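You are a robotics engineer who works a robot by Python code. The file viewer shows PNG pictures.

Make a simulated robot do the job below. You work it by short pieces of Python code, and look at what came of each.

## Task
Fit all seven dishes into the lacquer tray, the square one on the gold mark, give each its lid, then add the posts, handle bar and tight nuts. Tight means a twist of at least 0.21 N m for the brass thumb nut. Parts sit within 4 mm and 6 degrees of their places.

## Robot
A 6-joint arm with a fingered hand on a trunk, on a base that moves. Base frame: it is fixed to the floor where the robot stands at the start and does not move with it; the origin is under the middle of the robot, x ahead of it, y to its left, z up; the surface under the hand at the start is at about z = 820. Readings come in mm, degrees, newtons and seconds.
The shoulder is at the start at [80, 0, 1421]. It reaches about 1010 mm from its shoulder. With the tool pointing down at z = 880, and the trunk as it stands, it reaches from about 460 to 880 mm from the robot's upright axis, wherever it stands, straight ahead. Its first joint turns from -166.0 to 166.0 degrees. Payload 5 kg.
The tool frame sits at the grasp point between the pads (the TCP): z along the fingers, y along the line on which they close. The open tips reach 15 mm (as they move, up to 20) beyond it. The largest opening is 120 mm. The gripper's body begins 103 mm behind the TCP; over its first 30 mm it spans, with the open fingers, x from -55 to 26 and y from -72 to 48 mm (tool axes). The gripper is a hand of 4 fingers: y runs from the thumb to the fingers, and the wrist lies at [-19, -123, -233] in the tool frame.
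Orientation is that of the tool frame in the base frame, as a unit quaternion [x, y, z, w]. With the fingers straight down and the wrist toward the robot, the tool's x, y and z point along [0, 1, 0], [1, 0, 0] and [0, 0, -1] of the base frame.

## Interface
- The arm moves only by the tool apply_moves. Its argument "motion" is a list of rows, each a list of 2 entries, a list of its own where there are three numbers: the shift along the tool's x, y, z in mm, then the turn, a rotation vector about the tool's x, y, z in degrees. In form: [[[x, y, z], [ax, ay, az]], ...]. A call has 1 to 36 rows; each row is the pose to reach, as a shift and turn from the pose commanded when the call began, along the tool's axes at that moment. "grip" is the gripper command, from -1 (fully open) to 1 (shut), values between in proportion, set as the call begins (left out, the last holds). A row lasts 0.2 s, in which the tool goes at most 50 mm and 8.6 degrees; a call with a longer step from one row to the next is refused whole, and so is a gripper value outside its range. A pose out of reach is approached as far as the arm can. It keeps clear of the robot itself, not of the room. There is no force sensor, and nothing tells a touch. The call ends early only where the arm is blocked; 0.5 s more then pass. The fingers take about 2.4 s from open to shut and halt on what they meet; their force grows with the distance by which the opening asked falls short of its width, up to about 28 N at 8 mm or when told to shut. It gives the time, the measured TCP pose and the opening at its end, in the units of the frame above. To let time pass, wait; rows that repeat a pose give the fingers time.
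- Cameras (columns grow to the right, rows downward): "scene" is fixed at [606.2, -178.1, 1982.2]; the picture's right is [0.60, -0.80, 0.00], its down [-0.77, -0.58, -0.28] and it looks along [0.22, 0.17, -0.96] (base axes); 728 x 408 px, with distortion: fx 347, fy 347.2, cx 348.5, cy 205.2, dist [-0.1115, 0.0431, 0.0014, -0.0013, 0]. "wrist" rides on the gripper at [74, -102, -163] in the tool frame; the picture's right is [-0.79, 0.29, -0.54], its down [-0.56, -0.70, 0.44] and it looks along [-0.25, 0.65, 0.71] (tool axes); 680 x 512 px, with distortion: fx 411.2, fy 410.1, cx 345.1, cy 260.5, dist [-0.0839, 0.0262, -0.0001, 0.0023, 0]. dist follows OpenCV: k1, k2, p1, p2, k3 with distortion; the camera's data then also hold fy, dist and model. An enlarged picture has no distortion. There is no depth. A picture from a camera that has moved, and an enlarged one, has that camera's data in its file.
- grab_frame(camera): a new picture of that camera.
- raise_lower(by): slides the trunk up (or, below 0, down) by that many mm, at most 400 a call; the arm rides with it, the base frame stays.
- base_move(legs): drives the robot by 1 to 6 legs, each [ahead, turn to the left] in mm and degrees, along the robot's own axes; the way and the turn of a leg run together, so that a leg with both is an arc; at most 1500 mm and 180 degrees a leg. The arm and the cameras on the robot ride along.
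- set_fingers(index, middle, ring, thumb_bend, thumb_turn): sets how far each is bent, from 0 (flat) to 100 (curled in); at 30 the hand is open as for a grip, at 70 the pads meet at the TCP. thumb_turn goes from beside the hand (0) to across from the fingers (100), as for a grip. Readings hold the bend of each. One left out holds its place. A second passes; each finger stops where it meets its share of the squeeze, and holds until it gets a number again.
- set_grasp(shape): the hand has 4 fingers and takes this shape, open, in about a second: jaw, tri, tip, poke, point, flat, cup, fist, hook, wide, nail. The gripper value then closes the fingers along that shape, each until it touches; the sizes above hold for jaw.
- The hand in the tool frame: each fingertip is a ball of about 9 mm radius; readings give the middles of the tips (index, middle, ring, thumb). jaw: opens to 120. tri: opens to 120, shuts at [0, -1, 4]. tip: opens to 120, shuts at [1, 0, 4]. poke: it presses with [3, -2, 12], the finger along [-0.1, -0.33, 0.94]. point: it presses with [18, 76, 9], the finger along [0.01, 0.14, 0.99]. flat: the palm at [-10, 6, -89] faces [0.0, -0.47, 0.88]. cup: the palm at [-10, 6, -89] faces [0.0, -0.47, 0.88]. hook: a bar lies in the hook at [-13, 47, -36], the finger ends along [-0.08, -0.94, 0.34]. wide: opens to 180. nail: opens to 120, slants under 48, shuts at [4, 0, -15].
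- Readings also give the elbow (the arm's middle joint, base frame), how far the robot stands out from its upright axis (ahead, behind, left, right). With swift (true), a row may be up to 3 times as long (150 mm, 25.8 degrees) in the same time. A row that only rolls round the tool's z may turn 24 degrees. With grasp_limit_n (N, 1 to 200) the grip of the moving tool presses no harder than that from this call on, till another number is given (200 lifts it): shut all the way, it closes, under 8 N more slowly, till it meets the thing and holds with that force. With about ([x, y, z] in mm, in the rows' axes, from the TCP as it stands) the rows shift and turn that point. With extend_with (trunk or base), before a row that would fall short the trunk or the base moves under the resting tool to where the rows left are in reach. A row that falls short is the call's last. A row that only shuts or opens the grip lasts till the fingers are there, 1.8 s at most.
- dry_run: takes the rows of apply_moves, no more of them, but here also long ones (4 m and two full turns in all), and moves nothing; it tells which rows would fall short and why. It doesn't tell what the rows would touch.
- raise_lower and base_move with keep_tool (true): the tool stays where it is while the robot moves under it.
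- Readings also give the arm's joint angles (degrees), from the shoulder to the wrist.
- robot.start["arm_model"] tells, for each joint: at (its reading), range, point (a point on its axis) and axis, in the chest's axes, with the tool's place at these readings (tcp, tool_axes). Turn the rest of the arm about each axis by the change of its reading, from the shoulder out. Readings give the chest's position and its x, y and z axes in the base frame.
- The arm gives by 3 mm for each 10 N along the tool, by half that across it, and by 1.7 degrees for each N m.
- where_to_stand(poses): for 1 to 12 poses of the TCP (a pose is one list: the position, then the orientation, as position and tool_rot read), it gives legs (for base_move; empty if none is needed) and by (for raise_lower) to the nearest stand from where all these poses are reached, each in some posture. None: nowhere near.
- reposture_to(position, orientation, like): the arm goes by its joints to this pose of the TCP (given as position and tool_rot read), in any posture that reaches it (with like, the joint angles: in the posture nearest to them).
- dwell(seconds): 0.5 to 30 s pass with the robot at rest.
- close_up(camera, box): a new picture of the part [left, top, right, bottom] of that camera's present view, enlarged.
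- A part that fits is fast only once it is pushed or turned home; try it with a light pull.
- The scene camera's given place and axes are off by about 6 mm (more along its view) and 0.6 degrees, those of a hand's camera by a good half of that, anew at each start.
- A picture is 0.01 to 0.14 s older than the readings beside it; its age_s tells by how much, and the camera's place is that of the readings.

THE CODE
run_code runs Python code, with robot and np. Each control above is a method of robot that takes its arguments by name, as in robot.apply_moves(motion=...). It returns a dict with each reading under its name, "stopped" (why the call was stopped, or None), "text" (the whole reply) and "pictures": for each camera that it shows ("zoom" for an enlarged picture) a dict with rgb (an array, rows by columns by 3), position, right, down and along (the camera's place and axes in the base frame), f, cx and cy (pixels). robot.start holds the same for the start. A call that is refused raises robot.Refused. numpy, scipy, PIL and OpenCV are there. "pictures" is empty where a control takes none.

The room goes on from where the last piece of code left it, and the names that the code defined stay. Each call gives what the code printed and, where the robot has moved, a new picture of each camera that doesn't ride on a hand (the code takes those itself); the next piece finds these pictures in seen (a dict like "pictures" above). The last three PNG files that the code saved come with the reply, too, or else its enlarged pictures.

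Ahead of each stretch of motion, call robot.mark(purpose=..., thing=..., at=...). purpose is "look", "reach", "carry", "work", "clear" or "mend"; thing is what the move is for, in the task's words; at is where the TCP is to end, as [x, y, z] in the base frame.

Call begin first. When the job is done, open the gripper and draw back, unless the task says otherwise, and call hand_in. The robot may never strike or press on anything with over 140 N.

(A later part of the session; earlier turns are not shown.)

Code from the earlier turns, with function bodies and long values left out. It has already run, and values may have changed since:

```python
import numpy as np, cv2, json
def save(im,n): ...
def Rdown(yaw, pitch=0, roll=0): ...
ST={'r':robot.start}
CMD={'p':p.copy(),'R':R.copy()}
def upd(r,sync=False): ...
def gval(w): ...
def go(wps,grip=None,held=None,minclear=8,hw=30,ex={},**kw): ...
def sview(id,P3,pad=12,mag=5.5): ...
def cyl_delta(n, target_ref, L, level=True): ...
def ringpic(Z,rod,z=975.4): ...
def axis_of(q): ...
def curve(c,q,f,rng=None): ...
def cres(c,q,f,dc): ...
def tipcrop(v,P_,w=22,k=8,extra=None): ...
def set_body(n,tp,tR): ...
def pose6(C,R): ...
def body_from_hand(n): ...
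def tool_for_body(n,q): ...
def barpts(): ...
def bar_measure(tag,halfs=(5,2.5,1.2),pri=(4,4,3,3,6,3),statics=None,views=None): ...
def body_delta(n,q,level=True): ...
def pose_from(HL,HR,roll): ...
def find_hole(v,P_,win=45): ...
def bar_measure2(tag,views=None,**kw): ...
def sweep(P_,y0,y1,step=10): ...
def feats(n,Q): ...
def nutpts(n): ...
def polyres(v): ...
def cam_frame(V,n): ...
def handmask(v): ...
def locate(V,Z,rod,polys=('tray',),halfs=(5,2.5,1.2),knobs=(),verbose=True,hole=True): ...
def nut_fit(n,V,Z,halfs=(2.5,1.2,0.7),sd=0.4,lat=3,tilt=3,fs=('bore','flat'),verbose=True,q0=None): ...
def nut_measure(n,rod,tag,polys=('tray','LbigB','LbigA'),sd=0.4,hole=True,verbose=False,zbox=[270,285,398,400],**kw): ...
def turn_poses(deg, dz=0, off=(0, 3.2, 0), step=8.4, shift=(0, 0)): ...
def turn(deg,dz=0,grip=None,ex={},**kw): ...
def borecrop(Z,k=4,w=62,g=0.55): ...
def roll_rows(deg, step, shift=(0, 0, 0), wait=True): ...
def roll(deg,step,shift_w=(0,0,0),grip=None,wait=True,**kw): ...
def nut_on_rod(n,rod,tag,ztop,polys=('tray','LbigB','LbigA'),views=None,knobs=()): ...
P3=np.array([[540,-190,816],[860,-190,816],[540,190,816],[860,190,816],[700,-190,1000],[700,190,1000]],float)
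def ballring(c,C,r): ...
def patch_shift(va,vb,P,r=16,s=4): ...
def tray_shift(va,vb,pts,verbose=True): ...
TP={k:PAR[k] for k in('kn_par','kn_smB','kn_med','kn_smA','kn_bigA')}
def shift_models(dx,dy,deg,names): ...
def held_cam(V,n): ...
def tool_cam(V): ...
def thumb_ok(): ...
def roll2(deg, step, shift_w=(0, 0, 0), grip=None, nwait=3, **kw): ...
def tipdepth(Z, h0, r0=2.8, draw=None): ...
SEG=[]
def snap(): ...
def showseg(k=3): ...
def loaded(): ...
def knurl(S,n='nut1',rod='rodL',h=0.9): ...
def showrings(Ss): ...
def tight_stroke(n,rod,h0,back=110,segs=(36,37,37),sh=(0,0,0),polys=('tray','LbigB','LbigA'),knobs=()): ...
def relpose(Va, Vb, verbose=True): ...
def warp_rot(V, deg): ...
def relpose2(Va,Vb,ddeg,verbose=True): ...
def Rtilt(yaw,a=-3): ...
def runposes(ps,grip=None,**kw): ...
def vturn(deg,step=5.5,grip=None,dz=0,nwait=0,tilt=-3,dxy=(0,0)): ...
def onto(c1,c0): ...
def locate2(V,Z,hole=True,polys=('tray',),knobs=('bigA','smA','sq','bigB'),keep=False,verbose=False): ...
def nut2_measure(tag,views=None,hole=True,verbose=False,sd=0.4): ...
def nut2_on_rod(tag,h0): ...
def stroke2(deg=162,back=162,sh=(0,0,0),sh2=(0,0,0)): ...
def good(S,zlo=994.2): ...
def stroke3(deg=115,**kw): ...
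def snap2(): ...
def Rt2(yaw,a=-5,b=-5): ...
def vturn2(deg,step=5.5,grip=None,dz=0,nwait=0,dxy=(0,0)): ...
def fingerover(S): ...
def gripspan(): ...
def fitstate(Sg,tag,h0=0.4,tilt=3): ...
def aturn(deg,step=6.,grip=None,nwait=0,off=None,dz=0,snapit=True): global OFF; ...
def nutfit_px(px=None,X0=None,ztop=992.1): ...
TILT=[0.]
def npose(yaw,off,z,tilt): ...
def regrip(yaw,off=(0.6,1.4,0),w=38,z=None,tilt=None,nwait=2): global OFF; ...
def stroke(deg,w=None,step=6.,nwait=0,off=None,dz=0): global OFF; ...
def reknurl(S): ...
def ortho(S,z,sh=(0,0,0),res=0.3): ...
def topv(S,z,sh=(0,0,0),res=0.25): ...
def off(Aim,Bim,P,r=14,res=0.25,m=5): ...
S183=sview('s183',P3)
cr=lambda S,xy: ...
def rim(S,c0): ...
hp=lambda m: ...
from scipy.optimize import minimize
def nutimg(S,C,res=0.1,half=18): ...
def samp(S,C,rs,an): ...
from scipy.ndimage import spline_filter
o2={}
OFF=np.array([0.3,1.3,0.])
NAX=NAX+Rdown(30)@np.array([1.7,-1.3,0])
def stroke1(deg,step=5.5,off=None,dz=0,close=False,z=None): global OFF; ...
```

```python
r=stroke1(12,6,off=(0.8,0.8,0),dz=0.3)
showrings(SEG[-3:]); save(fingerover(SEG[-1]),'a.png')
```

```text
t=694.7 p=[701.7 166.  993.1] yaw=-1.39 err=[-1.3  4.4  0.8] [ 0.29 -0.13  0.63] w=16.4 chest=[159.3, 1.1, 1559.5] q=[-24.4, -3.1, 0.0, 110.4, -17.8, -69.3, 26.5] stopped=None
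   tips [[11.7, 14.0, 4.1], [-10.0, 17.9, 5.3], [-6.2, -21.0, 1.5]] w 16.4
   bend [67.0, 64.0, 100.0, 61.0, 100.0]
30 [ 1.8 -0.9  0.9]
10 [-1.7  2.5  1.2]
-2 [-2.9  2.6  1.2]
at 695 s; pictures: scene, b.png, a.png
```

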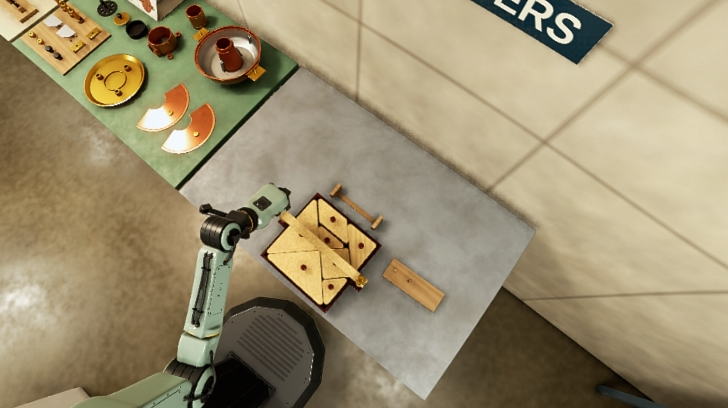

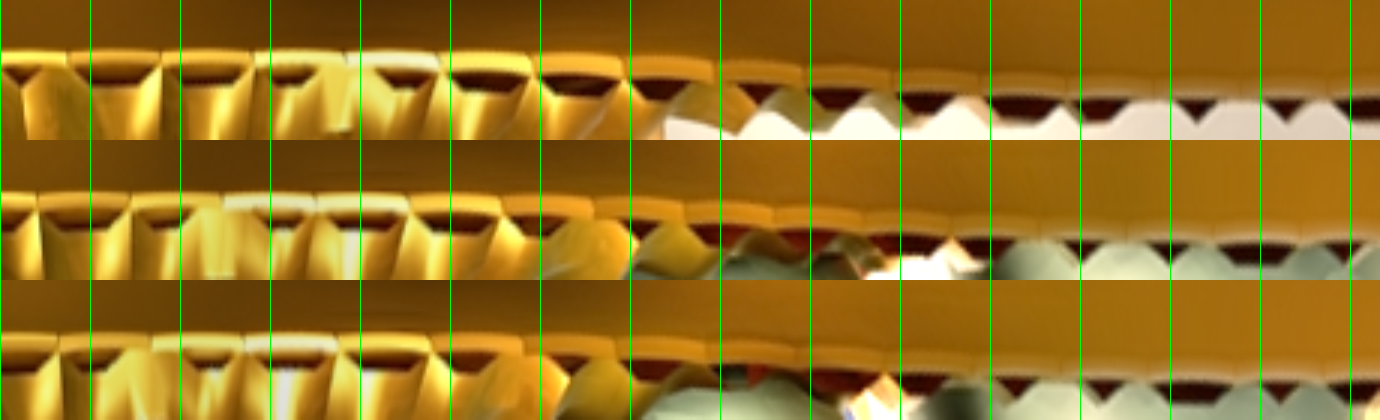

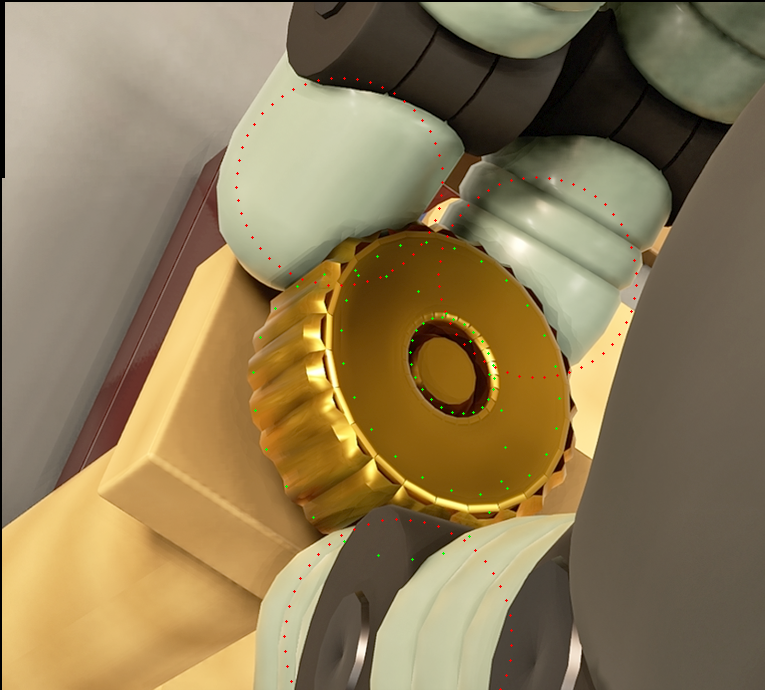

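```python
r=robot.apply_moves(motion=[[[0,0,0],[0,0,0]]],grip=gval(44)); upd(r)
snap(); SEG[-1]['yaw']=ST['yaw']; reknurl(SEG[-1])
n=len(SEG)-1
for b in (n-1,):
    print(b,SEG[b]['yaw'],end=' '); relpose2(SEG[n]['V'],SEG[b]['V'],SEG[b]['yaw']-SEG[n]['yaw'])
showrings(SEG[-2:]); save(fingerover(SEG[-1]),'a.png')
def rdrift(tag):
    S=sview(tag,P3); S['g']=spline_filter(S['c']['rgb'][...,1].astype(float))
    best=min(((samp(S,(x,y,992.1),np.array([3.3,3.7]),np.radians(np.arange(0,360,15))).mean(),x,y) for x in np.arange(680,689,0.5) for y in np.arange(-165,-156,0.5)))
    f=minimize(lambda c:samp(S,(c[0],c[1],992.1),np.array([3.3,3.7,4.0]),np.radians(np.arange(0,360,5))).mean(),best[1:],method='Powell').x
    im=hp(samp(S,(f[0],f[1],992.1),np.arange(10.5,14,0.1),np.radians(np.arange(0,360,0.25)))); a_=o2['S182','R']
    sc=np.array([(a_*np.roll(im,-j,1)).sum() for j in range(-24,25)]); j=sc.argmax()
    print('right nut',f.round(2),'turn',round(float((j-24+0.5*(sc[j-1]-sc[j+1])/(sc[j-1]-2*sc[j]+sc[j+1]))/4),2)); return S
S185=rdrift('s185')
```

```text
t=695.9 p=[703.9 161.9 993.1] yaw=-1.87 err=[0.9 0.3 0.8] [ 0.07 -0.04  0.14] w=44.9 chest=[160.4, 0.4, 1560.2] q=[-24.4, -3.0, 0.0, 110.2, -18.3, -69.7, 26.9] stopped=None
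   tips [[12.3, 31.4, 4.6], [-10.9, 30.8, 4.3], [-0.2, -32.7, 3.6]] w 44.9
85 -2 446 dTCP [-1.17  2.87 -0.06] drot [ 0.176 -0.046  0.635] excess 0.635 res 0.24
-2 [-2.9  2.6  1.2]
-2 [0.3 0.8 0.4]
right nut [ 684.27 -160.62] turn -0.08
at 696 s; pictures: scene, b.png, a.png
```

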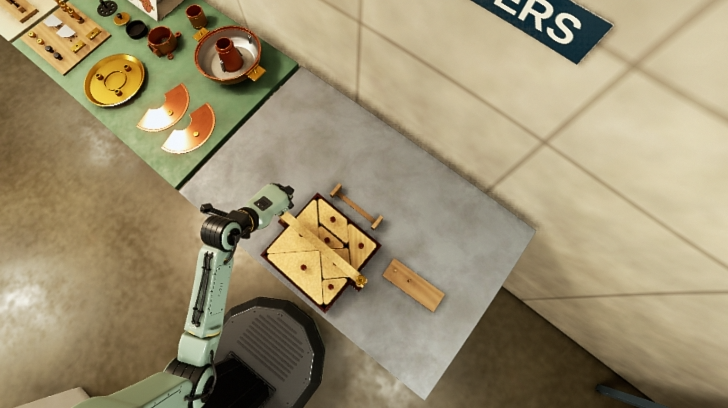

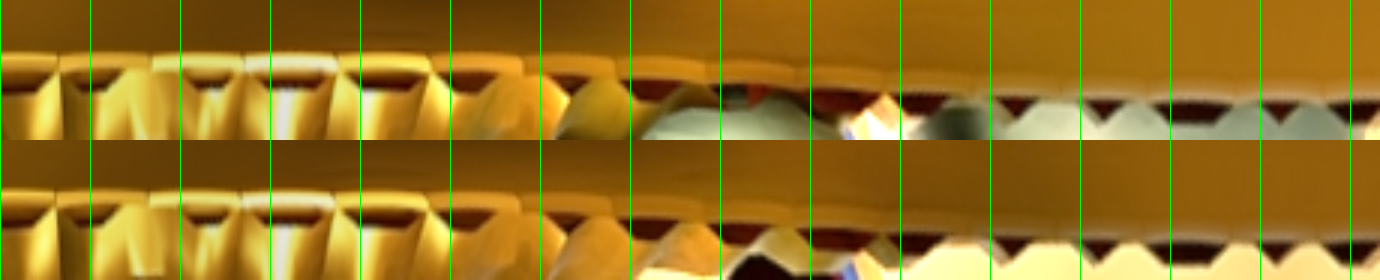

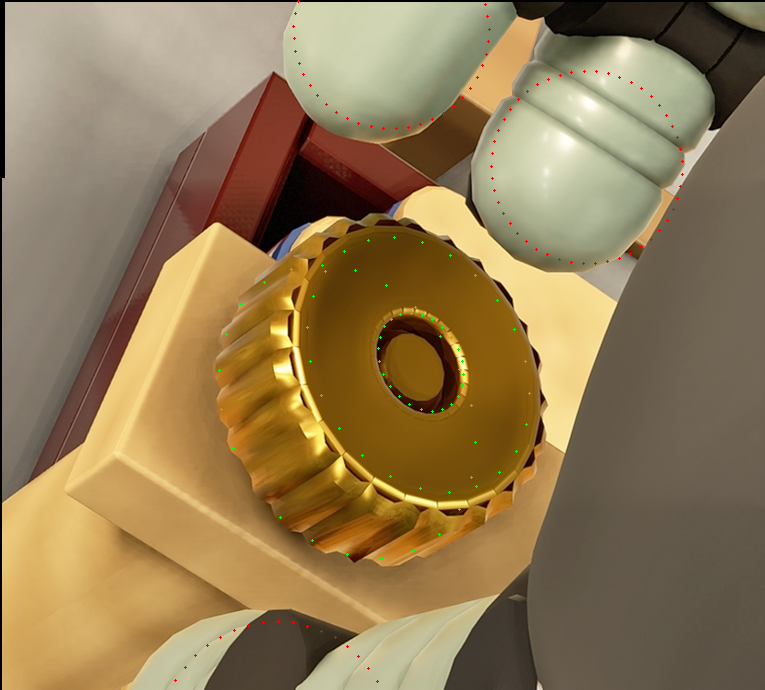

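```python
p0=CMD['p'].copy(); pe=np.array([620.,300.,1120.])
robot.mark(purpose='clear',thing='brass thumb nut',at=[float(x) for x in pe])
r=go([(p0+[0,0,75],Rtilt(-2,-3),120),(pe,Rdown(10))],grip=-1,minclear=-50,blend=30)
S186=rdrift('s186'); save(S186['c']['rgb'],'a.png')
for k,P in TP.items():
    z=round(P[2])
    print(k,*off(topv(S183,z),topv(S186,z),P[:2]+np.array([-4.8+0.028*P[1],-0.8])))
```

```text
check n=9 ikerr=0.0 rodclear=9 elbowclear=344 qmin=[-45.  -3. 112. -20. -98.  23.] qmax=[-24.   7. 124. -17. -72.  26.] dq=5
   armclear 219
t=698.2 p=[ 620.6  299.6 1120. ] yaw=10.14 err=[ 0.6 -0.4  0. ] [-0.29 -0.35  0.14] w=112.0 chest=[160.7, 0.7, 1560.2] q=[-44.8, 6.6, 0.0, 124.1, -20.7, -98.2, 25.7] stopped=None
right nut [ 684.27 -160.62] turn -0.09
kn_par [0. 0.] 1.0
kn_smB [0.25 0.  ] 0.98
kn_med [0. 0.] 0.99
kn_smA [0.   0.25] 0.88
kn_bigA [0.25 0.25] 0.94
corner1 [0. 0.] 0.98
corner2 [0. 0.] 1.0
mid [0. 0.] 0.98
mid2 [ 0.   -0.25] 1.0
mid3 [0. 0.] 1.0
kn_bigB [0.25 0.  ] 0.94
kn_sq [0.   0.25] 0.99
corner3 [0.25 0.25] 0.99
corner4 [0.25 0.  ] 1.0
at 701 s; pictures: scene, a.png
```

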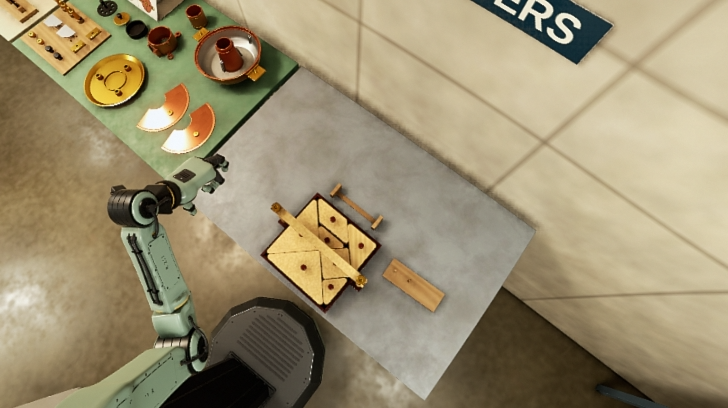

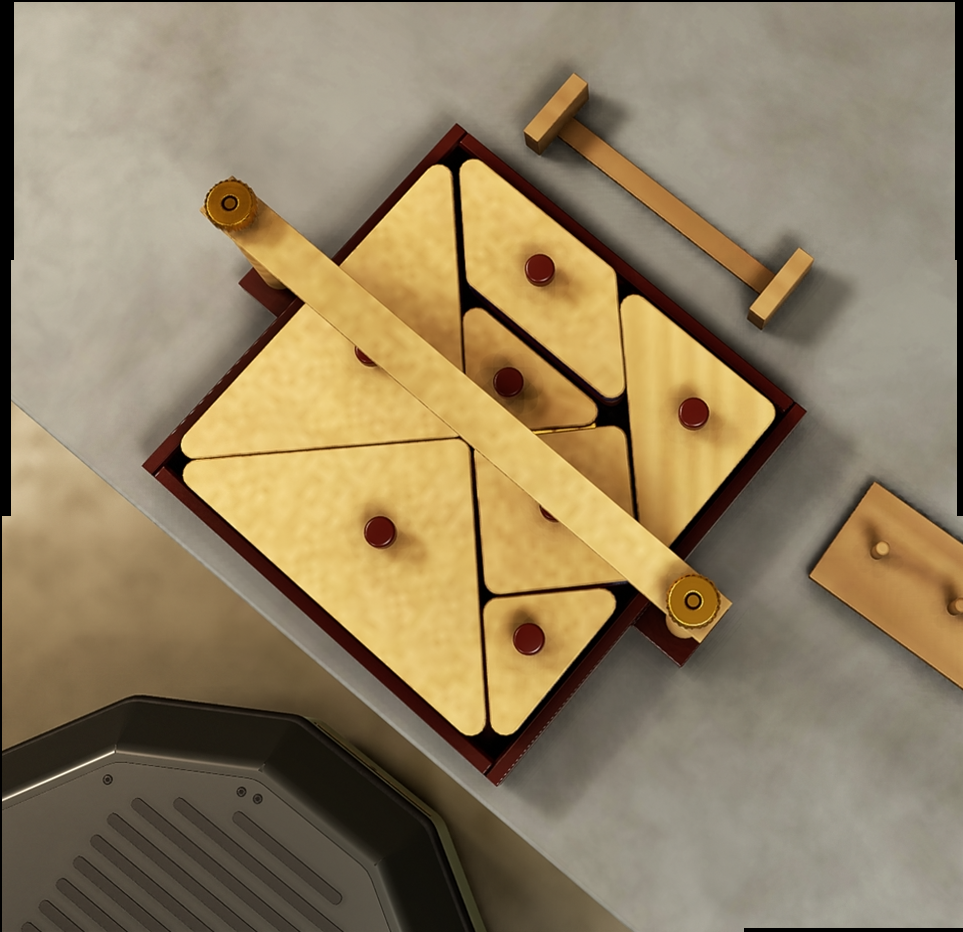

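Request:
hand_in()

```text
Handed in.
```

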